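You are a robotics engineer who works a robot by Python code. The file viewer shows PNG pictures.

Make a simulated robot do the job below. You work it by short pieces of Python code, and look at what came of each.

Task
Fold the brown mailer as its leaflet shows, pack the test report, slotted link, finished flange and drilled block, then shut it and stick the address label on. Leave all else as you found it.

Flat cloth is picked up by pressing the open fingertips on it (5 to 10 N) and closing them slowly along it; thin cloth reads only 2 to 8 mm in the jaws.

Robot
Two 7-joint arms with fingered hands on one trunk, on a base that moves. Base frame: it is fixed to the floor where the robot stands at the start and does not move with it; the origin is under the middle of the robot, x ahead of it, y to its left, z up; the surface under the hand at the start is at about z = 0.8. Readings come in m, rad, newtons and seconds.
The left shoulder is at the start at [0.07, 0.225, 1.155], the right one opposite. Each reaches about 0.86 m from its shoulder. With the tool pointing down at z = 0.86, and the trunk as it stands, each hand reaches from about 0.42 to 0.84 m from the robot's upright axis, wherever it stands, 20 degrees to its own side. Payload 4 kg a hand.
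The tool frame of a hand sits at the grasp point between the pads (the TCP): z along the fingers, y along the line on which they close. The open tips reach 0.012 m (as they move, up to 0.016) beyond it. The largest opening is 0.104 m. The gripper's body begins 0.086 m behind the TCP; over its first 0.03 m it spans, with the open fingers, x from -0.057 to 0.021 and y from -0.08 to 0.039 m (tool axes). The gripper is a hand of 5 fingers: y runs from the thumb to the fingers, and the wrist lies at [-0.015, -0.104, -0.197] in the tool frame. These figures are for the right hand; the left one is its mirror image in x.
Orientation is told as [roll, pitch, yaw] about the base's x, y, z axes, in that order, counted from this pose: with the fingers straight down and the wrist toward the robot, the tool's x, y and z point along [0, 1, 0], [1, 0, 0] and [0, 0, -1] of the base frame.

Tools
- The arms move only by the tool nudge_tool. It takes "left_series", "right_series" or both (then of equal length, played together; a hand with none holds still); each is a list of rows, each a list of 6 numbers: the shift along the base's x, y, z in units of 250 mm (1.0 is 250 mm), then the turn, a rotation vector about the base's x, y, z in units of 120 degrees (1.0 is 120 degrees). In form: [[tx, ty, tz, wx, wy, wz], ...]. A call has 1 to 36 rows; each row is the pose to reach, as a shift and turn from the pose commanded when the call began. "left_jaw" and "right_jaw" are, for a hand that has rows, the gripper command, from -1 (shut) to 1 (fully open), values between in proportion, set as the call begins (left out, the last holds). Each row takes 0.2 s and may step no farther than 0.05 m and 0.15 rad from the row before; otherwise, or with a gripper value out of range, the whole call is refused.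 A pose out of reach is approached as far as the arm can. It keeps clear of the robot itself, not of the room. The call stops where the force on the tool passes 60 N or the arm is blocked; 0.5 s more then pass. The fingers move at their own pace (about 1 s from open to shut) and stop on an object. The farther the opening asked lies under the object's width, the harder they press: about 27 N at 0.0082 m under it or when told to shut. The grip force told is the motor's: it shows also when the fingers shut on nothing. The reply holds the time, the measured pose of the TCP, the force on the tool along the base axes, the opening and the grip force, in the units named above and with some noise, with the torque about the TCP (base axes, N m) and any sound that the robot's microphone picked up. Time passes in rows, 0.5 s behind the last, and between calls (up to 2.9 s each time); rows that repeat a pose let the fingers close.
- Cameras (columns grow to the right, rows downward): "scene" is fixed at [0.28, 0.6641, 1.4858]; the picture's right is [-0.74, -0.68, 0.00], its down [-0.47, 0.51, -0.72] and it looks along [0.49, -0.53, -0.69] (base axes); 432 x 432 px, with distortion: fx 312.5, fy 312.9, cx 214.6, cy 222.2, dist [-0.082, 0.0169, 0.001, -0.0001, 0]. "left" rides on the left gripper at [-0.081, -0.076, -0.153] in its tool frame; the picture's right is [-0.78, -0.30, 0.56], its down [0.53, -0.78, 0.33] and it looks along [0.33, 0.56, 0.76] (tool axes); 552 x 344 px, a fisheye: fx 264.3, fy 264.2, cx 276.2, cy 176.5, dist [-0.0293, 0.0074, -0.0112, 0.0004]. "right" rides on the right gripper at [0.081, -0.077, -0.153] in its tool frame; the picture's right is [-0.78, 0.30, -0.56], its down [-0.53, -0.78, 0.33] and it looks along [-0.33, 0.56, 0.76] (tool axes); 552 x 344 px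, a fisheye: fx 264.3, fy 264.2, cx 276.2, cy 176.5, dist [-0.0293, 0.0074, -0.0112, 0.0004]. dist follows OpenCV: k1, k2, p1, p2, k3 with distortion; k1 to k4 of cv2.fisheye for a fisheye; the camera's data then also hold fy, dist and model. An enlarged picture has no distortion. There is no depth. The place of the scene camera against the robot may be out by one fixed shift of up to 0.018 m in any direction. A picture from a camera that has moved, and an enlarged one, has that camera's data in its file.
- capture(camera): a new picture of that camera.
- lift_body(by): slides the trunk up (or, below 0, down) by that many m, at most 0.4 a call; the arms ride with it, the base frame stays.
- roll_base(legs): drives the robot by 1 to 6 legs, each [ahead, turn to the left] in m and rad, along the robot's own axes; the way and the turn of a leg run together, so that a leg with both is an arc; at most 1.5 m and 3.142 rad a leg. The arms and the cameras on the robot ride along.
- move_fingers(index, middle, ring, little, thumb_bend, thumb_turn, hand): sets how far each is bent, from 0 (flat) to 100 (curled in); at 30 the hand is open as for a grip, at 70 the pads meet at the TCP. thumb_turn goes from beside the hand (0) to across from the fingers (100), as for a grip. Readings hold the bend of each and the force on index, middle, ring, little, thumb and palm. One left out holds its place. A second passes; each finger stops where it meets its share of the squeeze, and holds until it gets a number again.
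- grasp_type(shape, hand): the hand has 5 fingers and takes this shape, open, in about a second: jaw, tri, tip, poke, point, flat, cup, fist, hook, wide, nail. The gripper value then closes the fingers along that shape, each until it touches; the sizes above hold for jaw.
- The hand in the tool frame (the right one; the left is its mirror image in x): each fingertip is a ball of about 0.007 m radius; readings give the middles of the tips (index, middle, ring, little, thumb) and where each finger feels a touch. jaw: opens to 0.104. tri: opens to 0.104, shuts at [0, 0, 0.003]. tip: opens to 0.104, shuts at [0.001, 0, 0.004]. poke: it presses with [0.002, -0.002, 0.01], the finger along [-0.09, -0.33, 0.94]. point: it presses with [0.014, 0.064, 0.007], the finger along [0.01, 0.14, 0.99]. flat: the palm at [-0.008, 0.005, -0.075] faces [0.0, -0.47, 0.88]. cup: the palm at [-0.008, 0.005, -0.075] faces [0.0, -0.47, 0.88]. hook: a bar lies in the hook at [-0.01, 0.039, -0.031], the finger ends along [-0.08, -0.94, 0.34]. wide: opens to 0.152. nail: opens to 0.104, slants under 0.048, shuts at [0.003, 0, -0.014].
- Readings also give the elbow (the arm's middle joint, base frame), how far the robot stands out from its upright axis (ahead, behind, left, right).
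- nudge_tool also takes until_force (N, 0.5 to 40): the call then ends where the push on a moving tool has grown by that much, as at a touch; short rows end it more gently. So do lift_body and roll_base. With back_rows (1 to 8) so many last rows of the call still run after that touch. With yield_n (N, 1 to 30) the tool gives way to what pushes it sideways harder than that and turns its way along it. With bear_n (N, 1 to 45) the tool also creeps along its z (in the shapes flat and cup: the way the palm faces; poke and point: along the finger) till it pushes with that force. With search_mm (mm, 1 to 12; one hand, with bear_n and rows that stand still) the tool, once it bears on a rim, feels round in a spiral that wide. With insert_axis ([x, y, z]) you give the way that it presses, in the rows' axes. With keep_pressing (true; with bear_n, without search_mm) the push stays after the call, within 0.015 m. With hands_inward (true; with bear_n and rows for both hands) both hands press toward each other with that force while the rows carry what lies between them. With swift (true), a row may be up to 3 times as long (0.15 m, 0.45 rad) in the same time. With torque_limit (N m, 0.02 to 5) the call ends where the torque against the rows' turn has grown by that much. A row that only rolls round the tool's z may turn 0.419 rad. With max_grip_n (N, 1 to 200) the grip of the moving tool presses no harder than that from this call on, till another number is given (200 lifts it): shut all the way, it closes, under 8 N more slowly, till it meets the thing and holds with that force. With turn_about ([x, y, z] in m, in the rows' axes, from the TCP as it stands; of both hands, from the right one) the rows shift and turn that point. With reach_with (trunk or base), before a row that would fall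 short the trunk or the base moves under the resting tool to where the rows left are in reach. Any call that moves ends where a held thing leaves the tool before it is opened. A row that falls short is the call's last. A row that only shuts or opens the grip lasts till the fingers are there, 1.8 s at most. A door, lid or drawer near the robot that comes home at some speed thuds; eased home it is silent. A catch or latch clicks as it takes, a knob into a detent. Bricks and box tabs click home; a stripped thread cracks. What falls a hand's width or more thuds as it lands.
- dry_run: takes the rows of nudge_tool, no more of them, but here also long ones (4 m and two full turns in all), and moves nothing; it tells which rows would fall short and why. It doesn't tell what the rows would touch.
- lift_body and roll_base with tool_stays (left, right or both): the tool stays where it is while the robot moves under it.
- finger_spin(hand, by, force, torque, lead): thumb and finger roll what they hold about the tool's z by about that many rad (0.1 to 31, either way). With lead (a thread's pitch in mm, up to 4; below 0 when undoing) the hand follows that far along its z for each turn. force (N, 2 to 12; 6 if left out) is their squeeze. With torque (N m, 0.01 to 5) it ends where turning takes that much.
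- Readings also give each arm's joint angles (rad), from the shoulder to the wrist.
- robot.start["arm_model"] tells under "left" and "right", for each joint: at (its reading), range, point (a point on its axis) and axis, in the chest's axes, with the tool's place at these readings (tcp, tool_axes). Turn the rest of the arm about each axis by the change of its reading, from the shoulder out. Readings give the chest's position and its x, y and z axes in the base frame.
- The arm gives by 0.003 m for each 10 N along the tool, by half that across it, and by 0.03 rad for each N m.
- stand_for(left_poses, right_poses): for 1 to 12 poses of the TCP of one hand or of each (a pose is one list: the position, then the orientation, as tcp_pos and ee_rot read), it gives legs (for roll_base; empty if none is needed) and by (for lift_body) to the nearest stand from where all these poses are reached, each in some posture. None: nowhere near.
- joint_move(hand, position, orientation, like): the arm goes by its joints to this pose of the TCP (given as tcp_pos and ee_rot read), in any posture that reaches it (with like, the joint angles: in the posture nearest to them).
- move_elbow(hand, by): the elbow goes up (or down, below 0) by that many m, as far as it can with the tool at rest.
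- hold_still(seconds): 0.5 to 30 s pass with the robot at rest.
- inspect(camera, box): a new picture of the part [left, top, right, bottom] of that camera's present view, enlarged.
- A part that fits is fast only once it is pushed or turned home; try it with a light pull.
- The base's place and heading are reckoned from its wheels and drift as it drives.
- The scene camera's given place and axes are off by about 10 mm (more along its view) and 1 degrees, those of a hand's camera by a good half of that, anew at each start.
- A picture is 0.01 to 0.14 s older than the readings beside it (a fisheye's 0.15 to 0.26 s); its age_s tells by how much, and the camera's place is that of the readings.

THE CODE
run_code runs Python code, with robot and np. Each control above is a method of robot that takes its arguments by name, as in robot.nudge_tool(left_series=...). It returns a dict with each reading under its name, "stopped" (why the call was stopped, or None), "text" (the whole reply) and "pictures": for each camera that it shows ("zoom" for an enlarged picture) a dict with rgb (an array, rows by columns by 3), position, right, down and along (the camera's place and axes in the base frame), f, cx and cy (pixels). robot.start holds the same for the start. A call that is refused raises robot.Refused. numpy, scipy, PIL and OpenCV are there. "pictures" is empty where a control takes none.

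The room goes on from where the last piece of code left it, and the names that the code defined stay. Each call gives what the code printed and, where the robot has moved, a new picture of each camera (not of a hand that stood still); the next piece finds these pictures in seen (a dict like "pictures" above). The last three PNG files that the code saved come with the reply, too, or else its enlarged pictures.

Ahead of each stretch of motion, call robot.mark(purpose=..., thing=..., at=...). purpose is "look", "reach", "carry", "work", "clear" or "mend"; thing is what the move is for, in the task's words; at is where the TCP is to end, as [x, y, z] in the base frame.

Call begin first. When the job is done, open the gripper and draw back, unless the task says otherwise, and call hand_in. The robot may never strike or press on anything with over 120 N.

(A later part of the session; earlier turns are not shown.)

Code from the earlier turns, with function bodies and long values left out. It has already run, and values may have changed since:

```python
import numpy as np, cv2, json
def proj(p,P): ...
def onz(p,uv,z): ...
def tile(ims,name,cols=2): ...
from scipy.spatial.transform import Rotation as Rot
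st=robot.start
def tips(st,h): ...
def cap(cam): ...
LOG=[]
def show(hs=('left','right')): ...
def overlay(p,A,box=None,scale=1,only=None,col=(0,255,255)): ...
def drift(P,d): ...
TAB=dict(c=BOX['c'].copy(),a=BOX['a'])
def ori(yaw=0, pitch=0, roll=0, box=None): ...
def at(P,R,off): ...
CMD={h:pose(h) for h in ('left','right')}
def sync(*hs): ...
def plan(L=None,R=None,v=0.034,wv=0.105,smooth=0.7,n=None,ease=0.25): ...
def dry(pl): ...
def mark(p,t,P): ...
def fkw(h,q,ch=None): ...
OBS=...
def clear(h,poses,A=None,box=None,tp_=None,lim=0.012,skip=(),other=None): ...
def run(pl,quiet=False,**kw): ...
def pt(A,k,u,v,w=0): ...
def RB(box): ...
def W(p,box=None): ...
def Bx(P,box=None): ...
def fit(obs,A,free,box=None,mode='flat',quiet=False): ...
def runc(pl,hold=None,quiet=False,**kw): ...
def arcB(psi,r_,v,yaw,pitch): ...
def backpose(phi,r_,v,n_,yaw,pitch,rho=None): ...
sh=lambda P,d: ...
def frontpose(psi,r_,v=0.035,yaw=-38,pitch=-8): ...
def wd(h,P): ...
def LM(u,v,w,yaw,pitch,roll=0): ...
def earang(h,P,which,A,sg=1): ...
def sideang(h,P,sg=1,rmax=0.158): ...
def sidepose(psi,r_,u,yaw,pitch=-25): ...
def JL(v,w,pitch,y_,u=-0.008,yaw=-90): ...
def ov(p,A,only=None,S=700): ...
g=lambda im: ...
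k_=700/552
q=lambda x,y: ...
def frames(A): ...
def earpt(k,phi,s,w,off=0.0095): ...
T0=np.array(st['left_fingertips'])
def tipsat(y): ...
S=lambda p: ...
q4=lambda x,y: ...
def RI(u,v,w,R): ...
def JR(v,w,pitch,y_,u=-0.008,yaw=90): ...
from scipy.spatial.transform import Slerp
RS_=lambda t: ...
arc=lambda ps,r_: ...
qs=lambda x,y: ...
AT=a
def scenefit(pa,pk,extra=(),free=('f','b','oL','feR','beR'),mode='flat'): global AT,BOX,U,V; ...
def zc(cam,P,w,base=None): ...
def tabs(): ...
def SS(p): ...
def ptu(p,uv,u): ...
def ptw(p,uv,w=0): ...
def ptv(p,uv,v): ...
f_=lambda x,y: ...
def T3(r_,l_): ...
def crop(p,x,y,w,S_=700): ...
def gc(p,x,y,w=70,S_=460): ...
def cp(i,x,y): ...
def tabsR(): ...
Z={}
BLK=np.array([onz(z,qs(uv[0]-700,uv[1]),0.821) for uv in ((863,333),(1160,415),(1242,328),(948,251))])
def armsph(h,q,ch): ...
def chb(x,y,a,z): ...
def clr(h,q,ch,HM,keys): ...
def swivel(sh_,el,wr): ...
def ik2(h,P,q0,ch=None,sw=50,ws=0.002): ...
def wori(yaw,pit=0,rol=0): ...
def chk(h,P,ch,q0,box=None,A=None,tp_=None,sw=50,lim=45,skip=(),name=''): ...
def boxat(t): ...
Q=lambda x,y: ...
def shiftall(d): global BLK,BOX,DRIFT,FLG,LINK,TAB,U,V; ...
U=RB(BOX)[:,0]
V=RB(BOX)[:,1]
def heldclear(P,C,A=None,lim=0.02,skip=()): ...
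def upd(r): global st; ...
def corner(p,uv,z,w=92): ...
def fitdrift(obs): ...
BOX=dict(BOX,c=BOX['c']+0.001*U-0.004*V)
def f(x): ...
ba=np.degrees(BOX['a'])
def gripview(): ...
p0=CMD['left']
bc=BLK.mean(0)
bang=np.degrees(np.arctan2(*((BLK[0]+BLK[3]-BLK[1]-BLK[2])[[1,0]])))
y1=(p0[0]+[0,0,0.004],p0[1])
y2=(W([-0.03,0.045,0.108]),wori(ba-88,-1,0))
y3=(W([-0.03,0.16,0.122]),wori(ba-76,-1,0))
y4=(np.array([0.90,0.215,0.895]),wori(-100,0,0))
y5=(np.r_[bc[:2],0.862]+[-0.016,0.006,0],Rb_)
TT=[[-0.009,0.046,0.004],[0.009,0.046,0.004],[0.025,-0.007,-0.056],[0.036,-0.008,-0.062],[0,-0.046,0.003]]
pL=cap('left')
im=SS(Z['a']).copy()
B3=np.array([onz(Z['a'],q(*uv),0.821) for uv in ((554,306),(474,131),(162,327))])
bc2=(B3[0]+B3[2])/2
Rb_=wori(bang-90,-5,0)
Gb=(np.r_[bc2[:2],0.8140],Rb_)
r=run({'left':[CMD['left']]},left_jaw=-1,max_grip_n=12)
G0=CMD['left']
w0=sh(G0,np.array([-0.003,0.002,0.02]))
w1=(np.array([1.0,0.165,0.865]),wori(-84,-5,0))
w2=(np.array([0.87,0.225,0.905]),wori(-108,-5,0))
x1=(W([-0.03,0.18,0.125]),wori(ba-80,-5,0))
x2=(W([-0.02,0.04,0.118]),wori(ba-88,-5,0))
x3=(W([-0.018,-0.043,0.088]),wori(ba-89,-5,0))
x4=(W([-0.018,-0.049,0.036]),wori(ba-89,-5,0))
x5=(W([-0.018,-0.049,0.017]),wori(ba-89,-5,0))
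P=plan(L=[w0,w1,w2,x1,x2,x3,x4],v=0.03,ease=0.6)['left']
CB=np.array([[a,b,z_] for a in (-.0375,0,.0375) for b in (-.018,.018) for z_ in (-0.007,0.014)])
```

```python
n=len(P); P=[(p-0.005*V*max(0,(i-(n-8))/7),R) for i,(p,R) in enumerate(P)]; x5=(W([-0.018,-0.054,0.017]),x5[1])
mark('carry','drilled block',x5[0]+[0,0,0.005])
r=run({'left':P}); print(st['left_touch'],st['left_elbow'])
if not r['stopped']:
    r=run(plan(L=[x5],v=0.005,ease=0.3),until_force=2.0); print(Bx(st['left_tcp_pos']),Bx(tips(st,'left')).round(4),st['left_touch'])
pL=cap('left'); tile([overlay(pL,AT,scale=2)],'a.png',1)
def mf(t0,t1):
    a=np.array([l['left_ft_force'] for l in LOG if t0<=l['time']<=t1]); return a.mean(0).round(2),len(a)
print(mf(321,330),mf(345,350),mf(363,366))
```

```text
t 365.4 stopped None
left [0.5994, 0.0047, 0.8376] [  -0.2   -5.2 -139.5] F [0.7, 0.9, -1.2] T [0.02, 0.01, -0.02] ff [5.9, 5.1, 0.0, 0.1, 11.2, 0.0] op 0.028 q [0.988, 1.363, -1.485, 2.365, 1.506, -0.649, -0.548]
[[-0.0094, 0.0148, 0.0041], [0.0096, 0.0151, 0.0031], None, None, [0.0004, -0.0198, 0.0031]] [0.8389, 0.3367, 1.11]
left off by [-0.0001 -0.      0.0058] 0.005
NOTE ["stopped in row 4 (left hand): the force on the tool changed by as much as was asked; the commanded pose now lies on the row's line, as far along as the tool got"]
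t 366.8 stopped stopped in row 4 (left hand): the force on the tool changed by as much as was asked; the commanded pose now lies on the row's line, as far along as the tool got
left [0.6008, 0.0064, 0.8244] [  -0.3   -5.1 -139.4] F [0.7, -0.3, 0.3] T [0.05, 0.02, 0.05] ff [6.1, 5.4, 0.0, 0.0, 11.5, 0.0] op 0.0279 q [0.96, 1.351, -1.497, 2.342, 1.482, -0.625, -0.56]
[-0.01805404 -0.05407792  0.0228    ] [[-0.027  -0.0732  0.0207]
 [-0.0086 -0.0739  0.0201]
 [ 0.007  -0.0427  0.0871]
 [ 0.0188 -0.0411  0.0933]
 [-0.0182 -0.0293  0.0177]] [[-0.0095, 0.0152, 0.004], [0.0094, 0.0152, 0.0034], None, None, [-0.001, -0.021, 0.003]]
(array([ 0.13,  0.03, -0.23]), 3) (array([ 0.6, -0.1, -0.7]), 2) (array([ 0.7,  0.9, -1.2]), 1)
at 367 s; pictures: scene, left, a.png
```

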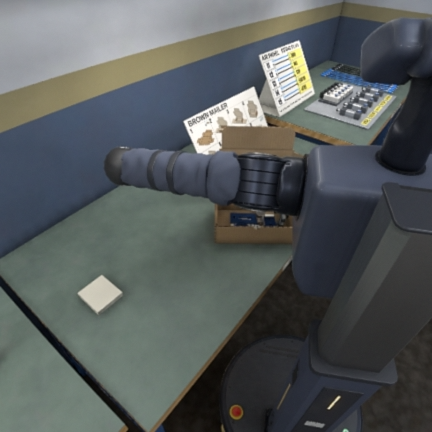

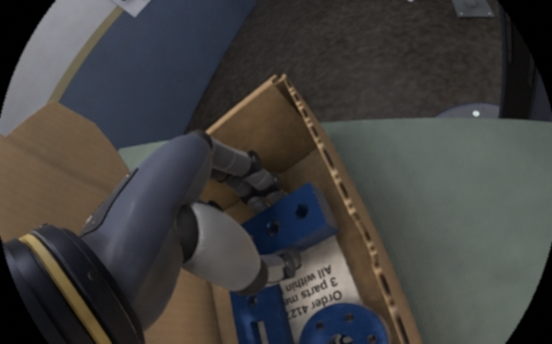

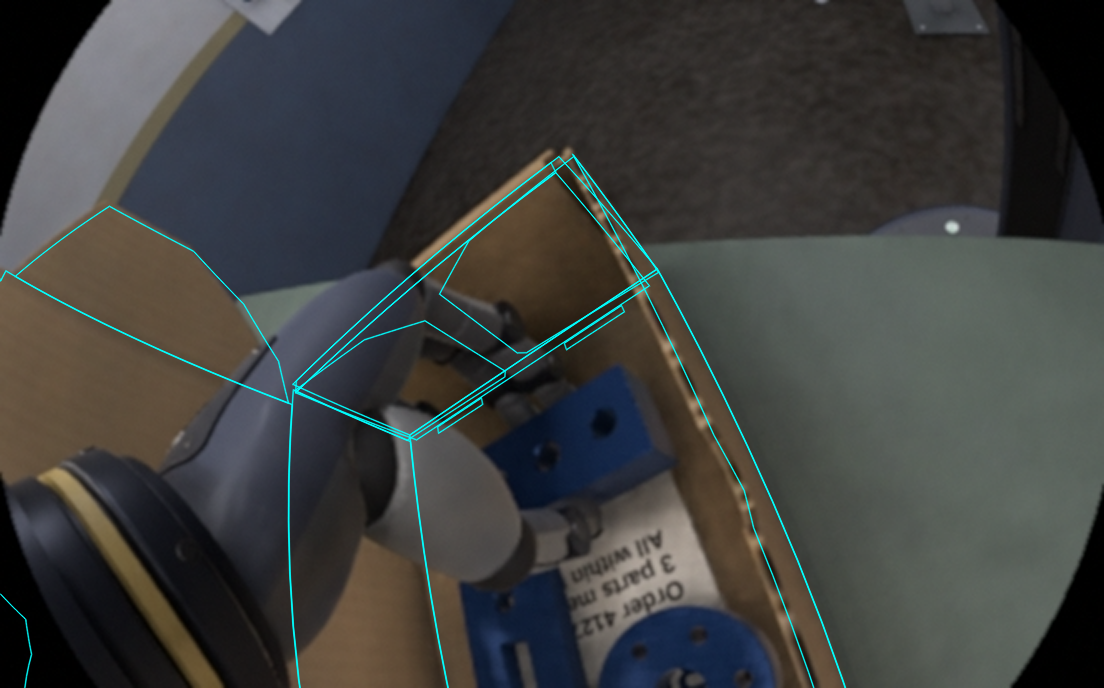

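```python
del OBS['block']
def hs(h,psi,e=0):
    ps_,e_=np.radians([psi,e]); sg=1 if h=='right' else -1
    z=np.array([np.sin(ps_)*np.cos(e_),sg*np.cos(ps_)*np.cos(e_),-np.sin(e_)]); y=np.array([np.cos(ps_),-sg*np.sin(ps_),0])
    return RB(BOX)@np.stack([np.cross(y,z),y,z],1)
PC=np.array([0,0,0.0035])
def AA(phi=None,**k):
    a=dict(AT,**k)
    if phi is not None: a['lid']=phi-(a['b']-90)
    return a
def flapP(h,A,psi,e=0,s=0.113,l=0.052,off=(0,0,0)):
    k,sg=('dR',-1) if h=='right' else ('dL',1)
    return at(W(pt(A,k,0.157+s,sg*(0.1125+l))),hs(h,psi,e),PC+np.array(off))
def tuckP(A,pitch,yaw=0,d=0.052,v=0.02,off=(0,0,0)): return at(W(pt(A,'tuck',0.3115+d,v)),ori(yaw,pitch),PC+np.array(off))
def TRI(h,op):
    y=op/2+0.007; m=-1 if h=='left' else 1
    return [[m*0.009,y,0.004],[-m*0.009,y,0.004],[-m*0.025,-0.007,-0.058],[-m*0.036,-0.008,-0.064],[0,-y,0.003]]
def lidpt(A,s,v,n): return W(pt(A,'lid',0.157+s,v,-n))
def tuckpt(A,d,v,n): return W(pt(A,'tuck',0.3115+d,v,-n))
print(Bx(lidpt(AA(38),0.134,0,0.008)),Bx(tuckpt(AA(60,tuck=105),0.072,0,0)),Bx(tuckpt(AA(60,tuck=105),0.045,0,0.0085)))
A1=AA(-4,tuck=105); A2=AA(-4,tuck=62); A3=AA(-4,tuck=62,dL=99,dR=99); A4=AA(38,tuck=62,dL=99,dR=99)
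KL=[('tuck0',tuckP(AT,-22),AT,0.002),('tuck1',tuckP(AA(-4,tuck=55),-52),AA(-4,tuck=55),0.002),('tuck2',tuckP(A1,-80),A1,0.002),
    ('flap0',flapP('left',A2,40),A2,0.05),('flap1',flapP('left',A3,70),A3,0.002),('low',flapP('left',A4,70,10),A4,0.002)]
KR=[('flap0',flapP('right',A2,25),A2,0.05),('flap1',flapP('right',A3,70),A3,0.002),('low',flapP('right',A4,70,10),A4,0.002)]
def corner(A,v=0.045,yaw=-8,op=0.042,sf=0.134):
    Pf=lidpt(A,sf,v,0.0075); best=None
    for p in np.arange(30,-80,-0.5):
        P_=at(Pf,ori(yaw,p),[0,op/2+0.007,0.004]); th=P_[0]+P_[1]@np.array([0,-op/2-0.007,0.003])
        loc=np.linalg.inv(frames(A)['tuck'])@np.r_[Bx(th),1]
        if -loc[2]<=0.0085: return P_,p,loc[0]-0.3115
for phi,tk in ((38,62),(50,80),(58,105),(66,105),(71,105)):
    A=AA(phi,tuck=tk,dL=89,dR=89); P_,p,d=corner(A); print(phi,tk,'pitch',p,'thumb depth',round(d,4),'tip',Bx(tuckpt(A,0.072,0,0)).round(4)); KL.append((f'corner{phi}',P_,A,0.042))
for bb in ((0.19,0.365,-45,1.155),):
    ch=chb(bb[0],bb[1],np.radians(bb[2]),bb[3]); print(bb,Bx(ch[0]).round(3))
    qq=[0.8,1.0,-0.3,2.0,1.1,-1.2,0.6]
    for n_,P_,A,op in KL: qq=chk('left',P_,ch,qq,BOX,A,TRI('left',op),sw=60,name='L '+n_,skip=('base',),lim=15)
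    qq=[0.5,0.6,-0.5,1.8,0.5,0.3,-0.5]
    for n_,P_,A,op in KR: qq=chk('right',P_,ch,qq,BOX,A,TRI('right',op),sw=60,name='R '+n_,skip=('base',),lim=15)
```

```text
[ 2.29779407e-03 -2.55859251e-17  1.87503971e-01] [-7.39435504e-02  4.08543527e-17  8.46885792e-02] [-7.51658057e-02 -1.75188346e-17  1.12968538e-01]
38 62 pitch 13.0 thumb depth 0.0344 tip [-0.0875  0.      0.1862]
50 80 pitch -11.5 thumb depth 0.0374 tip [-0.095 -0.     0.13 ]
58 105 pitch -41.0 thumb depth 0.0449 tip [-0.0736  0.      0.09  ]
66 105 pitch -49.0 thumb depth 0.045 tip [-0.0739  0.      0.0687]
71 105 pitch -54.0 thumb depth 0.045 tip [-0.0726  0.      0.0555]
(0.19, 0.365, -45, 1.155) [-0.556 -0.142  0.353]
L tuck0 err 0.0 0.0 d 0.438 sw 60 el [0.7  0.37 1.08] [ 1.28  0.5  -0.94  1.76  0.55 -1.45  0.85] {'tuck': (0, 'thumb3')}
L tuck1 err 0.0 0.0 d 0.342 sw 60 el [0.69 0.45 0.99] [ 0.9   0.64 -0.97  2.14 -0.2  -1.21  1.14] {'tuck': (1, 'thumb3')}
L tuck2 err 0.0 0.0 d 0.39 sw 60 el [0.65 0.49 0.94] [ 0.62  0.64 -1.09  1.96 -1.22 -1.02  1.76] {'tuck': (0, 'thumb3')}
L flap0 err 0.0 0.0 d 0.438 sw 60 el [0.64 0.58 0.95] [ 0.36  0.86 -0.46  1.76  0.09 -0.17  2.4 ] {}
L flap1 err 0.0 0.0 d 0.364 sw 60 el [0.65 0.52 0.94] [ 0.54  0.74 -0.93  2.06 -0.64 -1.23  2.97] {'dL': (-1, 'thumb3')}
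L low err 0.0 0.0 d 0.322 sw 60 el [0.62 0.57 0.93] [ 0.34  0.81 -0.92  2.22 -0.64 -1.31  2.88] {'dL': (-2, 'index3')}
L corner38 err 0.0 0.0 d 0.433 sw 60 el [0.71 0.4  1.07] [ 1.22  0.59 -0.91  1.78  1.05 -1.76  0.7 ] {'lid': (0, 'index3'), 'tuck': (1, 'thumb3')}
L corner50 err 0.0 0.0 d 0.323 sw 60 el [0.69 0.49 1.01] [ 0.89  0.77 -0.81  2.21  0.64 -1.48  0.83] {'lid': (0, 'index3'), 'tuck': (1, 'thumb3')}
L corner58 err 0.0 0.0 d 0.283 sw 60 el [0.64 0.58 0.95] [ 0.38  0.86 -0.77  2.35 -0.2  -0.98  1.08] {'lid': (0, 'index3'), 'tuck': (1, 'thumb3')}
L corner66 err 0.0 0.0 d 0.296 sw 60 el [0.61 0.6  0.94] [ 0.22  0.86 -0.79  2.31 -0.57 -0.83  1.3 ] {'f': (13, 'thumb3'), 'lid': (0, 'index3'), 'tuck': (1, 'thumb3')}
L corner71 err 0.0 0.0 d 0.312 sw 60 el [0.6  0.61 0.93] [ 0.16  0.85 -0.8   2.25 -0.84 -0.77  1.48] {'f': (-1, 'thumb3'), 'lid': (0, 'index3'), 'tuck': (1, 'thumb3')}
R flap0 err 0.0 0.0 d 0.42 sw -60 el [ 0.05 -0.1   0.95] [ 0.62  0.7  -0.89  1.84 -0.41 -0.47  2.86] {}
R flap1 err 0.0 0.0 d 0.434 sw -56 el [ 0.22 -0.05  0.94] [ 0.85  0.2  -1.36  1.78 -0.73 -1.83  2.97] {'dR': (-1, 'thumb3')}
R low err 0.0 0.0 d 0.406 sw -51 el [ 0.2  -0.03  0.91] [ 0.73  0.19 -1.43  1.9  -0.74 -1.98  2.89] {'dR': (-2, 'index3')}
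at 367 s; pictures: none, as the robot has not moved
```

```python
def brief(h,P_,ch,q0,sw):
    qq,e,ea=ik2(h,P_,q0,ch,sw); p,R,pts,_=fkw(h,qq,ch); return qq,f"{e:.3f}/{ea:.2f} d{np.linalg.norm(pts[5]-pts[1]):.2f} sw{swivel(pts[1],pts[3],pts[5]):.0f} ez{pts[3][2]:.2f} q{qq[[1,4,5,6]].round(2).tolist()}"
for bb in ((0.19,0.365,-45,1.155),(0.24,0.41,-48,1.155),(0.21,0.45,-48,1.155),(0.24,0.41,-48,1.25),(0.21,0.40,-55,1.155)):
    ch=chb(bb[0],bb[1],np.radians(bb[2]),bb[3]); print(bb,Bx(ch[0]).round(3),'edge dist',(Bx(ch[0],TAB)[0]+0.175).round(3))
    for sw in (35,60):
        for h in ('left','right'):
            o=[]
            for P_ in (flapP(h,A3,68),flapP(h,A4,68,10)):
                o.append(brief(h,P_,ch,[0.5,0.6,-0.9,2.0,-0.6,-1.2,2.8],sw)[1])
            print('  ',sw,h,o)
```

```text
(0.19, 0.365, -45, 1.155) [-0.556 -0.142  0.353] edge dist -0.292
   35 left ['0.000/0.00 d0.36 sw35 ez0.87 q[0.48, -0.66, -0.94, 2.61]', '0.000/0.00 d0.32 sw35 ez0.87 q[0.53, -0.65, -1.0, 2.51]']
   35 right ['0.000/0.00 d0.43 sw-35 ez0.88 q[0.12, -0.97, -1.57, 2.77]', '0.000/0.00 d0.40 sw-35 ez0.87 q[0.16, -0.94, -1.77, 2.72]']
   60 left ['0.000/0.00 d0.36 sw60 ez0.94 q[0.75, -0.63, -1.17, 2.97]', '0.000/0.00 d0.32 sw60 ez0.93 q[0.82, -0.63, -1.24, 2.86]']
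   60 right ['0.000/0.00 d0.43 sw-57 ez0.94 q[0.22, -0.73, -1.8, 2.97]', '0.000/0.00 d0.40 sw-55 ez0.92 q[0.22, -0.68, -1.98, 2.93]']
(0.24, 0.41, -48, 1.155) [-0.559 -0.075  0.353] edge dist -0.24
   35 left ['0.000/0.00 d0.36 sw35 ez0.87 q[0.44, -0.77, -1.12, 2.67]', '0.000/0.00 d0.32 sw35 ez0.87 q[0.51, -0.78, -1.23, 2.6]']
   35 right ['0.000/0.00 d0.40 sw-35 ez0.88 q[0.23, -0.93, -1.46, 2.75]', '0.000/0.00 d0.37 sw-35 ez0.87 q[0.29, -0.91, -1.64, 2.69]']
   60 left ['0.000/0.00 d0.36 sw59 ez0.94 q[0.67, -0.67, -1.37, 2.97]', '0.000/0.00 d0.32 sw60 ez0.93 q[0.74, -0.67, -1.5, 2.91]']
   60 right ['0.000/0.00 d0.40 sw-58 ez0.94 q[0.36, -0.71, -1.7, 2.97]', '0.000/0.00 d0.37 sw-60 ez0.94 q[0.38, -0.64, -1.91, 2.97]']
(0.21, 0.45, -48, 1.155) [-0.609 -0.073  0.353] edge dist -0.269
   35 left ['0.000/0.00 d0.41 sw35 ez0.88 q[0.38, -0.74, -1.05, 2.69]', '0.000/0.00 d0.36 sw35 ez0.86 q[0.45, -0.71, -1.17, 2.58]']
   35 right ['0.000/0.00 d0.44 sw-35 ez0.89 q[0.2, -0.89, -1.34, 2.77]', '0.000/0.00 d0.40 sw-35 ez0.87 q[0.26, -0.85, -1.52, 2.69]']
   60 left ['0.000/0.00 d0.41 sw58 ez0.94 q[0.6, -0.63, -1.27, 2.97]', '0.000/0.00 d0.36 sw60 ez0.94 q[0.68, -0.6, -1.41, 2.9]']
   60 right ['0.000/0.00 d0.44 sw-56 ez0.94 q[0.33, -0.69, -1.55, 2.97]', '0.000/0.00 d0.40 sw-60 ez0.94 q[0.38, -0.59, -1.76, 2.96]']
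(0.24, 0.41, -48, 1.25) [-0.559 -0.075  0.448] edge dist -0.24
   35 left ['0.000/0.00 d0.42 sw35 ez0.95 q[0.43, -1.02, -0.99, 2.97]', '0.000/0.00 d0.39 sw35 ez0.95 q[0.5, -0.99, -1.08, 2.89]']
   35 right ['0.000/0.00 d0.45 sw-30 ez0.95 q[0.21, -1.11, -1.3, 2.97]', '0.000/0.00 d0.43 sw-35 ez0.95 q[0.31, -1.0, -1.53, 2.95]']
   60 left ['0.000/0.00 d0.42 sw36 ez0.96 q[0.44, -1.0, -1.01, 2.97]', '0.000/0.00 d0.39 sw45 ez0.97 q[0.59, -0.94, -1.2, 2.97]']
   60 right ['0.001/0.01 d0.45 sw-31 ez0.95 q[0.22, -1.09, -1.32, 2.97]', '0.000/0.00 d0.43 sw-38 ez0.96 q[0.32, -0.96, -1.56, 2.97]']
(0.21, 0.4, -55, 1.155) [-0.57  -0.104  0.353] edge dist -0.271
   35 left ['0.000/0.00 d0.34 sw35 ez0.87 q[0.51, -0.72, -1.03, 2.64]', '0.000/0.00 d0.30 sw35 ez0.87 q[0.54, -0.74, -1.11, 2.57]']
   35 right ['0.000/0.00 d0.45 sw-35 ez0.89 q[0.05, -0.92, -1.42, 2.79]', '0.000/0.00 d0.41 sw-35 ez0.87 q[0.11, -0.87, -1.6, 2.71]']
   60 left ['0.000/0.00 d0.34 sw60 ez0.94 q[0.82, -0.67, -1.29, 2.97]', '0.000/0.00 d0.30 sw60 ez0.94 q[0.86, -0.69, -1.38, 2.89]']
   60 right ['0.000/0.00 d0.45 sw-55 ez0.94 q[0.14, -0.71, -1.61, 2.97]', '0.000/0.00 d0.41 sw-59 ez0.94 q[0.18, -0.59, -1.84, 2.97]']
at 367 s; pictures: none, as the robot has not moved
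```

```python
p0=CMD['left']
y1=(p0[0]+[0,0,0.004],p0[1]); y2=(W([-0.02,-0.048,0.10]),wori(ba-88,-4,0)); y3=(W([-0.03,0.0,0.15]),wori(ba-86,-2,0))
CMD['left']=y1; P=[p0,y1]+plan(L=[y2,y3],v=0.03,smooth=0.5)['left']; CMD['left']=p0
dry({'left':P})
mark('clear','drilled block',y3[0])
r=runc({'left':P},left_jaw=-0.05)
pL=cap('left'); a_=S(pL)
mark('reach','lid of the mailer',W([-0.28,0.1,0.15]))
r=upd(robot.roll_base(legs=[[-0.10,-0.40],[-0.155,0.61]])); sync(); show(); print(st['robot x, y, heading'],st['chest position'],[l for l in r['text'].split('\n') if 'heard' in l or 'bump' in l])
pL=cap('left'); ps=cap('scene')
tile([a_,S(pL),S(ps),S(cap('right'))],'a.png',2)
```

```text
DRY every row is in reach
left fingertips at the last pose, as now bent (base frame): [[0.615, 0.044, 0.948], [0.626, 0.03, 0.949], [0.657, 0.037, 1.017], [0.667, 0.03, 1.023], [0.653, 0.067, 0.948]]
t 369.6 stopped None
left [0.6332, 0.0512, 0.9525] [ 1.000e-01 -2.200e+00 -1.364e+02] F [0.0, -0.3, -1.5] T [0.01, 0.02, 0.01] ff [0.0, 0.0, 0.0, 0.0, 0.1, 0.0] op 0.049 q [1.176, 1.66, -1.241, 2.508, 1.916, -0.913, -0.616]
right [0.0319, -0.1854, 0.9724] [  0.2  -4.7 -22.7] F [0.3, -1.0, 0.6] T [0.0, 0.01, 0.0] ff [0.0, 0.0, 0.0, 0.0, 0.1, 0.0] op 0.0584 q [1.124, 2.548, -1.482, 2.358, -0.665, 0.829, 1.864]
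t 373.0 stopped None
left [0.5675, 0.3501, 0.9508] [-1.000e-01 -2.300e+00 -1.247e+02] F [-0.5, 0.6, -0.2] T [-0.01, 0.0, 0.01] ff [0.1, 0.0, 0.0, 0.1, 0.0, 0.1] op 0.049 q [1.175, 1.658, -1.241, 2.505, 1.915, -0.913, -0.618]
right [0.0259, -0.0043, 0.9716] [  0.2  -4.6 -10.9] F [-0.3, 0.2, -0.6] T [0.02, 0.0, -0.02] ff [0.1, 0.0, 0.0, 0.0, 0.0, 0.0] op 0.0584 q [1.122, 2.548, -1.482, 2.358, -0.665, 0.826, 1.862]
[0.2082, 0.4232, -0.844] [0.2052, 0.4225, 1.155] []
at 373 s; pictures: scene, right, left, a.png
```

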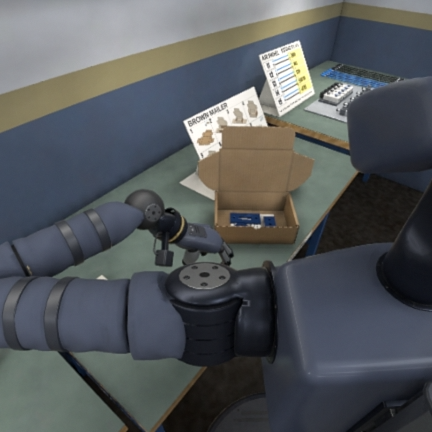

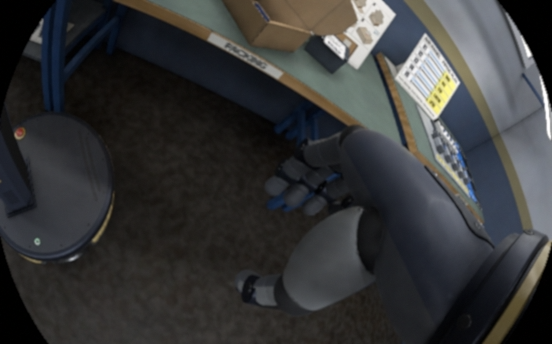

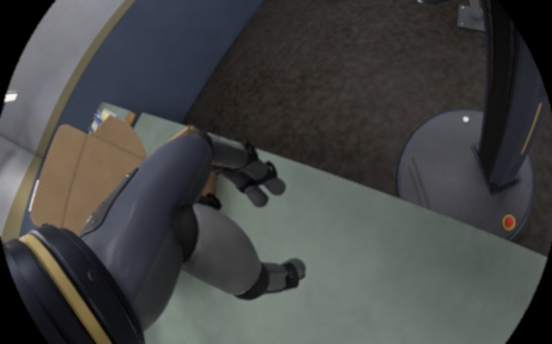

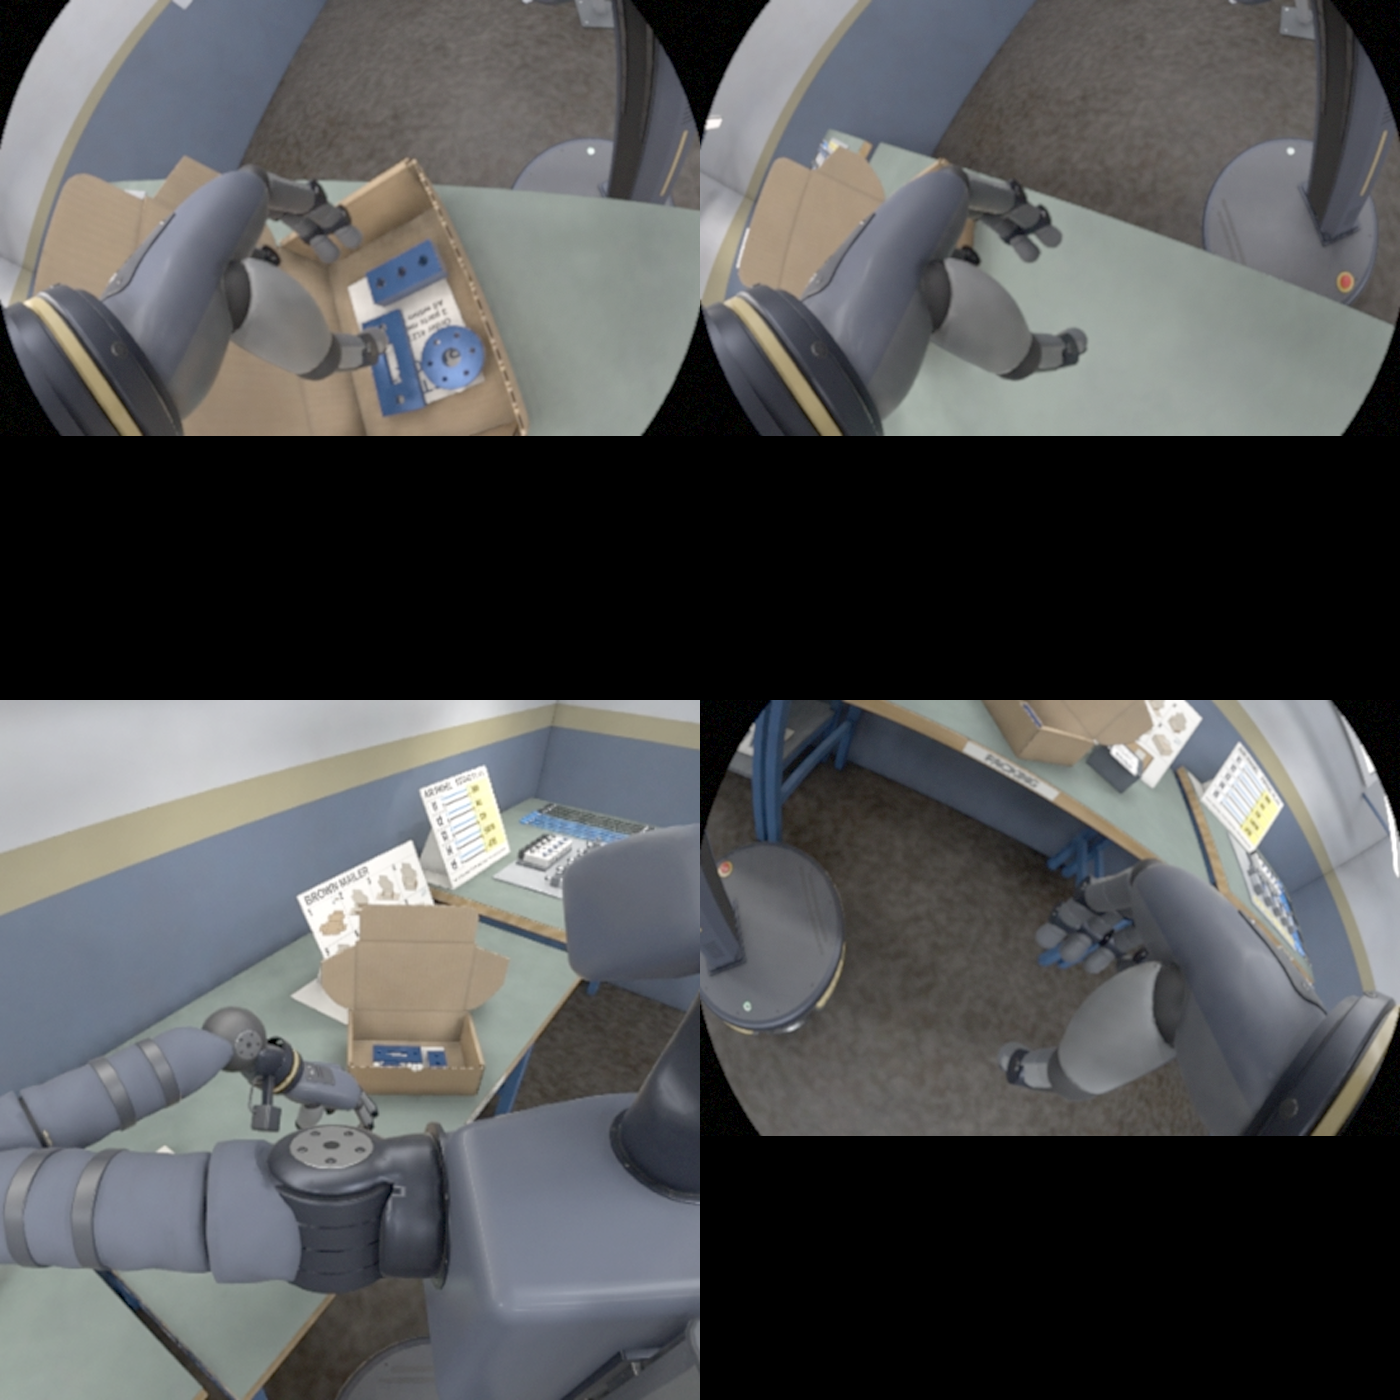

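```python
ps=cap('scene'); pL=cap('left'); pR=cap('right')
Z['bs']=zc('scene',W([0,0,0.125]),140,ps); Z['bl']=zc('left',W([0.08,-0.02,0.21]),150,pL); Z['br']=zc('right',W([0.03,-0.13,0.04]),150,pR)
def dots(p,Ps,col=(255,0,0)):
    im=SS(p).copy(); kk=700/max(p['rgb'].shape[:2])
    for P_ in Ps:
        if (P_-p['position'])@p['along']>0: cv2.circle(im,tuple(int(round(a)) for a in np.clip((proj(p,P_)+.5)*kk-.5,-1e4,1e4)),3,col,1)
    return im
KP={'TL':('lid',0.3115,0.1125),'TR':('lid',0.3115,-0.1125),'dR':('dR',0.2806,-0.1813),'dL':('dL',0.2806,0.1813),'dR2':('dR',0.2254,-0.1813),'dL2':('dL',0.2254,0.1813),'fl':('f',-0.157,0.121),'fr':('f',-0.157,-0.121),'oLb':('oL',-0.08,0.1253),'oRb':('oR',-0.08,-0.1253),'oRbb':('oR',0.08,-0.1253),'oLbb':('oL',0.08,0.1253)}
kp=lambda A=None:[W(pt(A or AT,*v)) for v in KP.values()]
tile([dots(Z[k],kp()) for k in ('bs','bl','br')],'a.png',2)
```

```text
at 373 s; pictures: a.png
```

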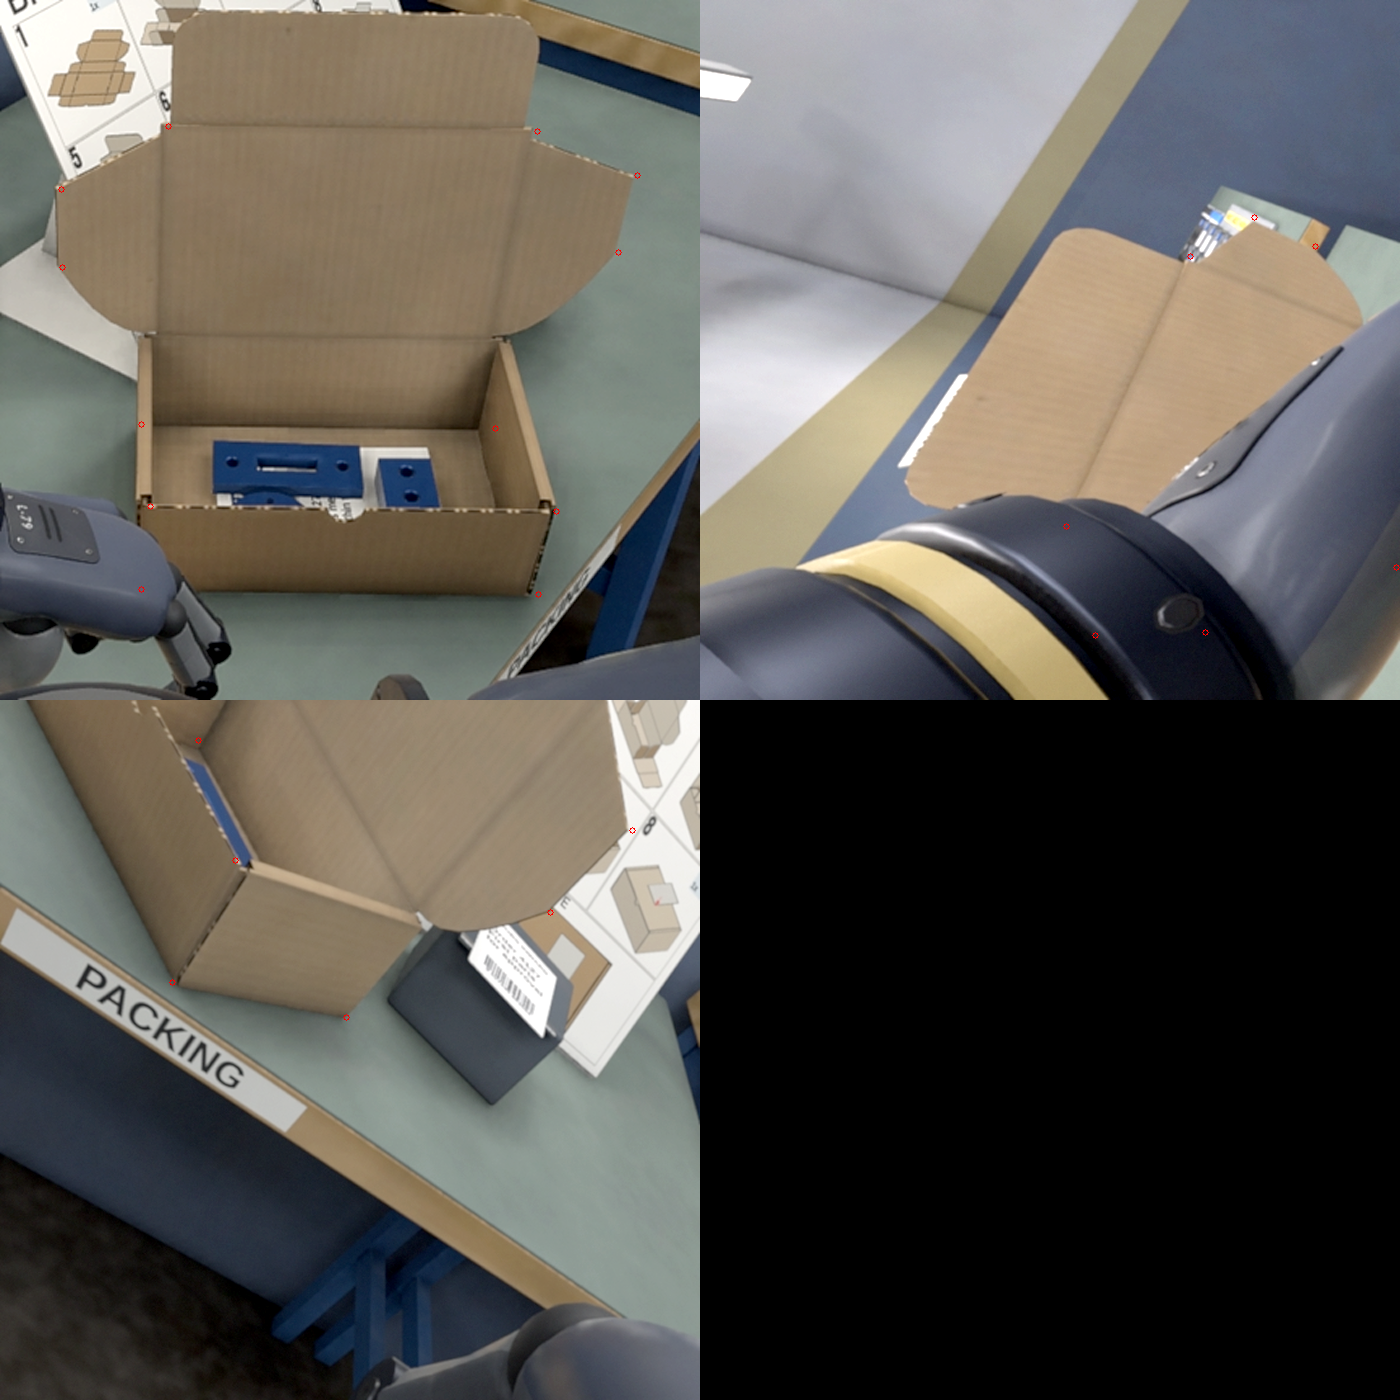

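```python
def OB(p,d,ox=0,oy=0):
    f_=qs if p['rgb'].shape[0]==432 else q
    return [(p,f_(uv[0]-ox,uv[1]-oy),*KP[k]) for k,uv in d.items()]
oh=OB(Z['bl'],dict(TR=(1185,261),dR=(1254,221),dR2=(1310,253)),700,0)+OB(Z['br'],dict(oRb=(177,985),oRbb=(347,1017),fr=(238,867),dR=(627,830),dR2=(549,910)),0,700)
os_=OB(Z['bs'],dict(TL=(162,124),TR=(532,129),dR=(634,176),dL=(57,188),dR2=(614,255),dL2=(58,268),fl=(143,507),fr=(550,511),oRb=(532,597)))
bS,aS=fit(os_,AT,['lid','dL','dR','f'])
bH,aH=fit(oh,aS,[])
print(bS,bH)
# drift that takes the scene fit onto the hand fit
da=bH['a']-bS['a']; c_=drift(bS['c'],[0,0,da]); d=np.r_[(bH['c']-c_)[:2],da]; print(d)
```

```text
res mm [0.2 0.6 0.9 0.1 0.4 0.2 0.6 0.5 0.3]
{'b': 91.1, 'lid': -6.7, 'dL': 22.1, 'beL': 90.0, 'f': 87.9, 'feL': 90.0, 'oL': 91.0, 'iL': 180.0, 'feR': 90.0, 'beR': 90.0, 'oR': 90.0, 'iR': 180.0, 'dR': -1.3} shift [-0.0023  0.0035  0.    ] turn -0.2 [0. 0.]
res mm [1.2 2.4 4.9 1.  2.2 2.1 3.  0.9]
{'b': 91.1, 'lid': -6.7, 'dL': 22.1, 'beL': 90.0, 'f': 87.9, 'feL': 90.0, 'oL': 91.0, 'iL': 180.0, 'feR': 90.0, 'beR': 90.0, 'oR': 90.0, 'iR': 180.0, 'dR': -1.3} shift [-0.0026  0.0002  0.    ] turn 1.8 [0. 0.]
{'c': array([0.65526204, 0.03096555, 0.8016    ]), 'a': np.float64(-0.8835154211693238)} {'c': array([0.65245114, 0.02907156, 0.8016    ]), 'a': np.float64(-0.8493131529334796)}
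[-0.01026859 -0.0039118   0.03420227]
at 373 s; pictures: none, as the robot has not moved
```

```python
AT=aS; BOX=bS; d=d*0+np.r_[((bH['c']-drift(bS['c'],[0,0,da*0.6]))[:2]),da*0.6]; shiftall(d); print(BOX,Bx(st['chest position']).round(3))
PHI0=AT['lid']+AT['b']-90; print(PHI0)
def hs(h,psi,e=0,rho=15):
    ps_,e_,r_=np.radians([psi,e,rho]); sg=1 if h=='right' else -1
    z=np.array([np.sin(ps_)*np.cos(e_),sg*np.cos(ps_)*np.cos(e_),-np.sin(e_)]); y=np.array([np.cos(ps_),-sg*np.sin(ps_),0])
    up=np.cross(y,z)*sg; y=np.cos(r_)*y+np.sin(r_)*up
    return RB(BOX)@np.stack([np.cross(y,z),y,z],1)
def seqs():
    global T0,TP,TS,FL0,FR0,FLp,FRp,FS,LS
    T0=tuckP(AT,-22,d=0.05); TP=tuckP(AT,-22,d=0.115)
    TS=[tuckP(AA(PHI0,tuck=100*t),-22-58*t,d=0.05) for t in np.linspace(0,1,9)[1:]]
    A2=AA(PHI0,tuck=60)
    FL0=flapP('left',A2,42); FR0=flapP('right',A2,26); FLp=flapP('left',A2,42,l=0.105); FRp=flapP('right',A2,26,l=0.115)
    FS=[]
    for t in np.linspace(0,1,9)[1:]:
        A=AA(PHI0,tuck=60,dL=AT['dL']+(99-AT['dL'])*t,dR=AT['dR']+(99-AT['dR'])*t); FS.append((flapP('left',A,42+27*t),flapP('right',A,26+43*t),A))
    LS=[]
    for t in np.linspace(0,1,6)[1:]:
        A=AA(PHI0+(39-PHI0)*t,tuck=60,dL=99,dR=99); LS.append((flapP('left',A,69,9*t),flapP('right',A,69,9*t),A))
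seqs()
Lw=[(W([-0.12,0.06,0.27]),ori(-35,-12)),TP,T0]+TS[1::2]+[sh(TS[-1],-0.06*U+[0,0,0.025]),(W([-0.03,0.19,0.215]),hs('left',60,10,45)),FLp,FL0]+[a[0] for a in FS[1::2]]+[LS[2][0],LS[-1][0]]
Rw=[(W([-0.15,-0.37,0.19]),hs('right',35,40,30)),FRp]
Rw=Rw+[FRp]*(len(Lw)-len(Rw)-7)+[FR0]+[a[1] for a in FS[1::2]]+[LS[2][1],LS[-1][1]]
print(len(Lw),len(Rw))
dry({'left':Lw,'right':Rw})
for h,Ws in (('left',Lw),('right',Rw)):
    qq=st[h+'_joint angles']; prev=CMD[h]; out=[]
    for i,P_ in enumerate(Ws):
        for t in np.linspace(0,1,5)[1:]:
            Pm=(prev[0]*(1-t)+P_[0]*t,Slerp([0,1],Rot.from_matrix([prev[1],P_[1]]))(t).as_matrix()); qq,txt=brief(h,Pm,None,qq,55 if i>0 else 100-45*t)
        prev=P_; out.append(f'{i} {txt}')
    print(h); print('\n'.join(out))
```

```text
{'c': array([0.65245114, 0.02907156, 0.8016    ]), 'a': np.float64(-0.8629940602278173)} [-0.59  -0.084  0.353]
-5.53960232061678
17 17
DRY right hand would fall short: row 2, 3, 4, 5, 6 (row 2: joint 3, 7 at its end (1 is at the shoulder); short by 0.205 m and 0.559 rad; another posture of the arm reaches the last pose; with reach_with the robot looks for a place from which the rows are in reach)
left fingertips at the last pose, as now bent (base frame): [[0.738, 0.128, 0.951], [0.741, 0.133, 0.934], [0.689, 0.182, 0.918], [0.688, 0.189, 0.909], [0.679, 0.114, 0.926]]
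right fingertips at the last pose, as now bent (base frame): [[0.538, -0.044, 0.949], [0.534, -0.047, 0.932], [0.526, -0.048, 0.918], [0.511, -0.047, 0.906], [0.567, 0.018, 0.924]]
left
0 0.000/0.00 d0.31 sw55 ez1.05 q[0.82, 1.17, -1.5, 0.5]
1 0.000/0.00 d0.49 sw55 ez1.11 q[0.34, 0.51, -1.53, 0.77]
2 0.000/0.00 d0.47 sw55 ez1.07 q[0.38, 0.43, -1.47, 0.83]
3 0.000/0.00 d0.41 sw55 ez1.03 q[0.45, 0.14, -1.39, 0.94]
4 0.000/0.00 d0.38 sw55 ez0.98 q[0.5, -0.24, -1.25, 1.08]
5 0.000/0.00 d0.38 sw55 ez0.95 q[0.53, -0.69, -1.1, 1.32]
6 0.000/0.00 d0.42 sw55 ez0.93 q[0.52, -1.21, -1.04, 1.68]
7 0.000/0.00 d0.35 sw55 ez0.93 q[0.59, -1.16, -1.14, 1.52]
8 0.000/0.00 d0.35 sw55 ez0.92 q[0.8, -1.04, -0.44, 2.53]
9 0.000/0.00 d0.45 sw52 ez0.92 q[0.75, -0.84, -0.07, 2.97]
10 0.000/0.00 d0.45 sw52 ez0.92 q[0.71, -0.86, -0.2, 2.97]
11 0.000/0.00 d0.42 sw55 ez0.93 q[0.75, -0.84, -0.46, 2.95]
12 0.000/0.00 d0.40 sw55 ez0.92 q[0.73, -0.84, -0.7, 2.89]
13 0.000/0.00 d0.39 sw55 ez0.92 q[0.69, -0.86, -0.95, 2.86]
14 0.000/0.00 d0.40 sw55 ez0.92 q[0.63, -0.88, -1.18, 2.83]
15 0.000/0.00 d0.36 sw55 ez0.92 q[0.69, -0.88, -1.25, 2.76]
16 0.000/0.00 d0.36 sw55 ez0.91 q[0.71, -0.9, -1.28, 2.75]
right
0 0.001/0.00 d0.27 sw-63 ez0.98 q[2.26, 1.13, -0.61, 0.73]
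1 0.000/0.00 d0.48 sw-55 ez0.94 q[0.68, 1.08, 0.08, 1.12]
2 0.000/0.00 d0.48 sw-55 ez0.94 q[0.68, 1.08, 0.08, 1.12]
3 0.000/0.00 d0.48 sw-55 ez0.94 q[0.68, 1.08, 0.08, 1.12]
4 0.000/0.00 d0.48 sw-55 ez0.94 q[0.68, 1.08, 0.08, 1.12]
5 0.000/0.00 d0.48 sw-55 ez0.94 q[0.68, 1.08, 0.08, 1.12]
6 0.000/0.00 d0.48 sw-55 ez0.94 q[0.68, 1.08, 0.08, 1.12]
7 0.000/0.00 d0.48 sw-55 ez0.94 q[0.68, 1.08, 0.08, 1.12]
8 0.000/0.00 d0.48 sw-55 ez0.94 q[0.68, 1.08, 0.08, 1.12]
9 0.000/0.00 d0.48 sw-55 ez0.94 q[0.68, 1.08, 0.08, 1.12]
10 0.000/0.00 d0.48 sw-55 ez0.94 q[0.61, 2.01, 0.18, 0.16]
11 0.000/0.00 d0.44 sw-55 ez0.93 q[0.61, 2.29, 0.52, -0.18]
12 0.000/0.00 d0.42 sw-55 ez0.92 q[0.56, 2.29, 0.89, -0.26]
13 0.000/0.00 d0.42 sw-55 ez0.93 q[0.45, 2.26, 1.24, -0.3]
14 0.000/0.00 d0.45 sw-55 ez0.93 q[0.29, 2.25, 1.53, -0.33]
15 0.000/0.00 d0.42 sw-55 ez0.92 q[0.32, 2.27, 1.66, -0.39]
16 0.000/0.00 d0.41 sw-55 ez0.91 q[0.34, 2.28, 1.71, -0.39]
at 373 s; pictures: scene
```

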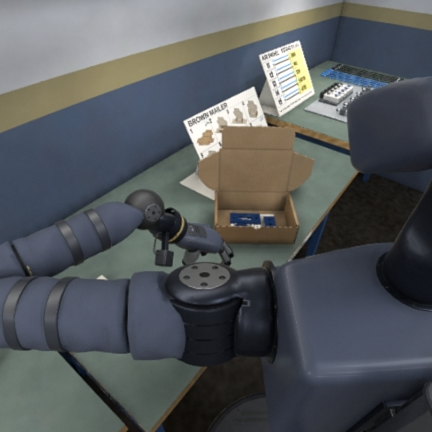

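```python
print(KP, PC, PHI0)
sc=cap('scene'); z1=zc('scene',W([0,0,0.12]),170,sc); lf=cap('left'); rt=cap('right')
tile([S(sc),SS(z1),S(lf),S(rt)],'c1.png')
show()
```

```text
{'TL': ('lid', 0.3115, 0.1125), 'TR': ('lid', 0.3115, -0.1125), 'dR': ('dR', 0.2806, -0.1813), 'dL': ('dL', 0.2806, 0.1813), 'dR2': ('dR', 0.2254, -0.1813), 'dL2': ('dL', 0.2254, 0.1813), 'fl': ('f', -0.157, 0.121), 'fr': ('f', -0.157, -0.121), 'oLb': ('oL', -0.08, 0.1253), 'oRb': ('oR', -0.08, -0.1253), 'oRbb': ('oR', 0.08, -0.1253), 'oLbb': ('oL', 0.08, 0.1253)} [0.     0.     0.0035] -5.53960232061678
t 373.0 stopped None
left [0.5675, 0.3501, 0.9508] [-1.000e-01 -2.300e+00 -1.247e+02] F [-0.5, 0.6, -0.2] T [-0.01, 0.0, 0.01] ff [0.1, 0.0, 0.0, 0.1, 0.0, 0.1] op 0.049 q [1.175, 1.658, -1.241, 2.505, 1.915, -0.913, -0.618]
right [0.0259, -0.0043, 0.9716] [  0.2  -4.6 -10.9] F [-0.3, 0.2, -0.6] T [0.02, 0.0, -0.02] ff [0.1, 0.0, 0.0, 0.0, 0.0, 0.0] op 0.0584 q [1.122, 2.548, -1.482, 2.358, -0.665, 0.826, 1.862]
at 373 s; pictures: c1.png
```

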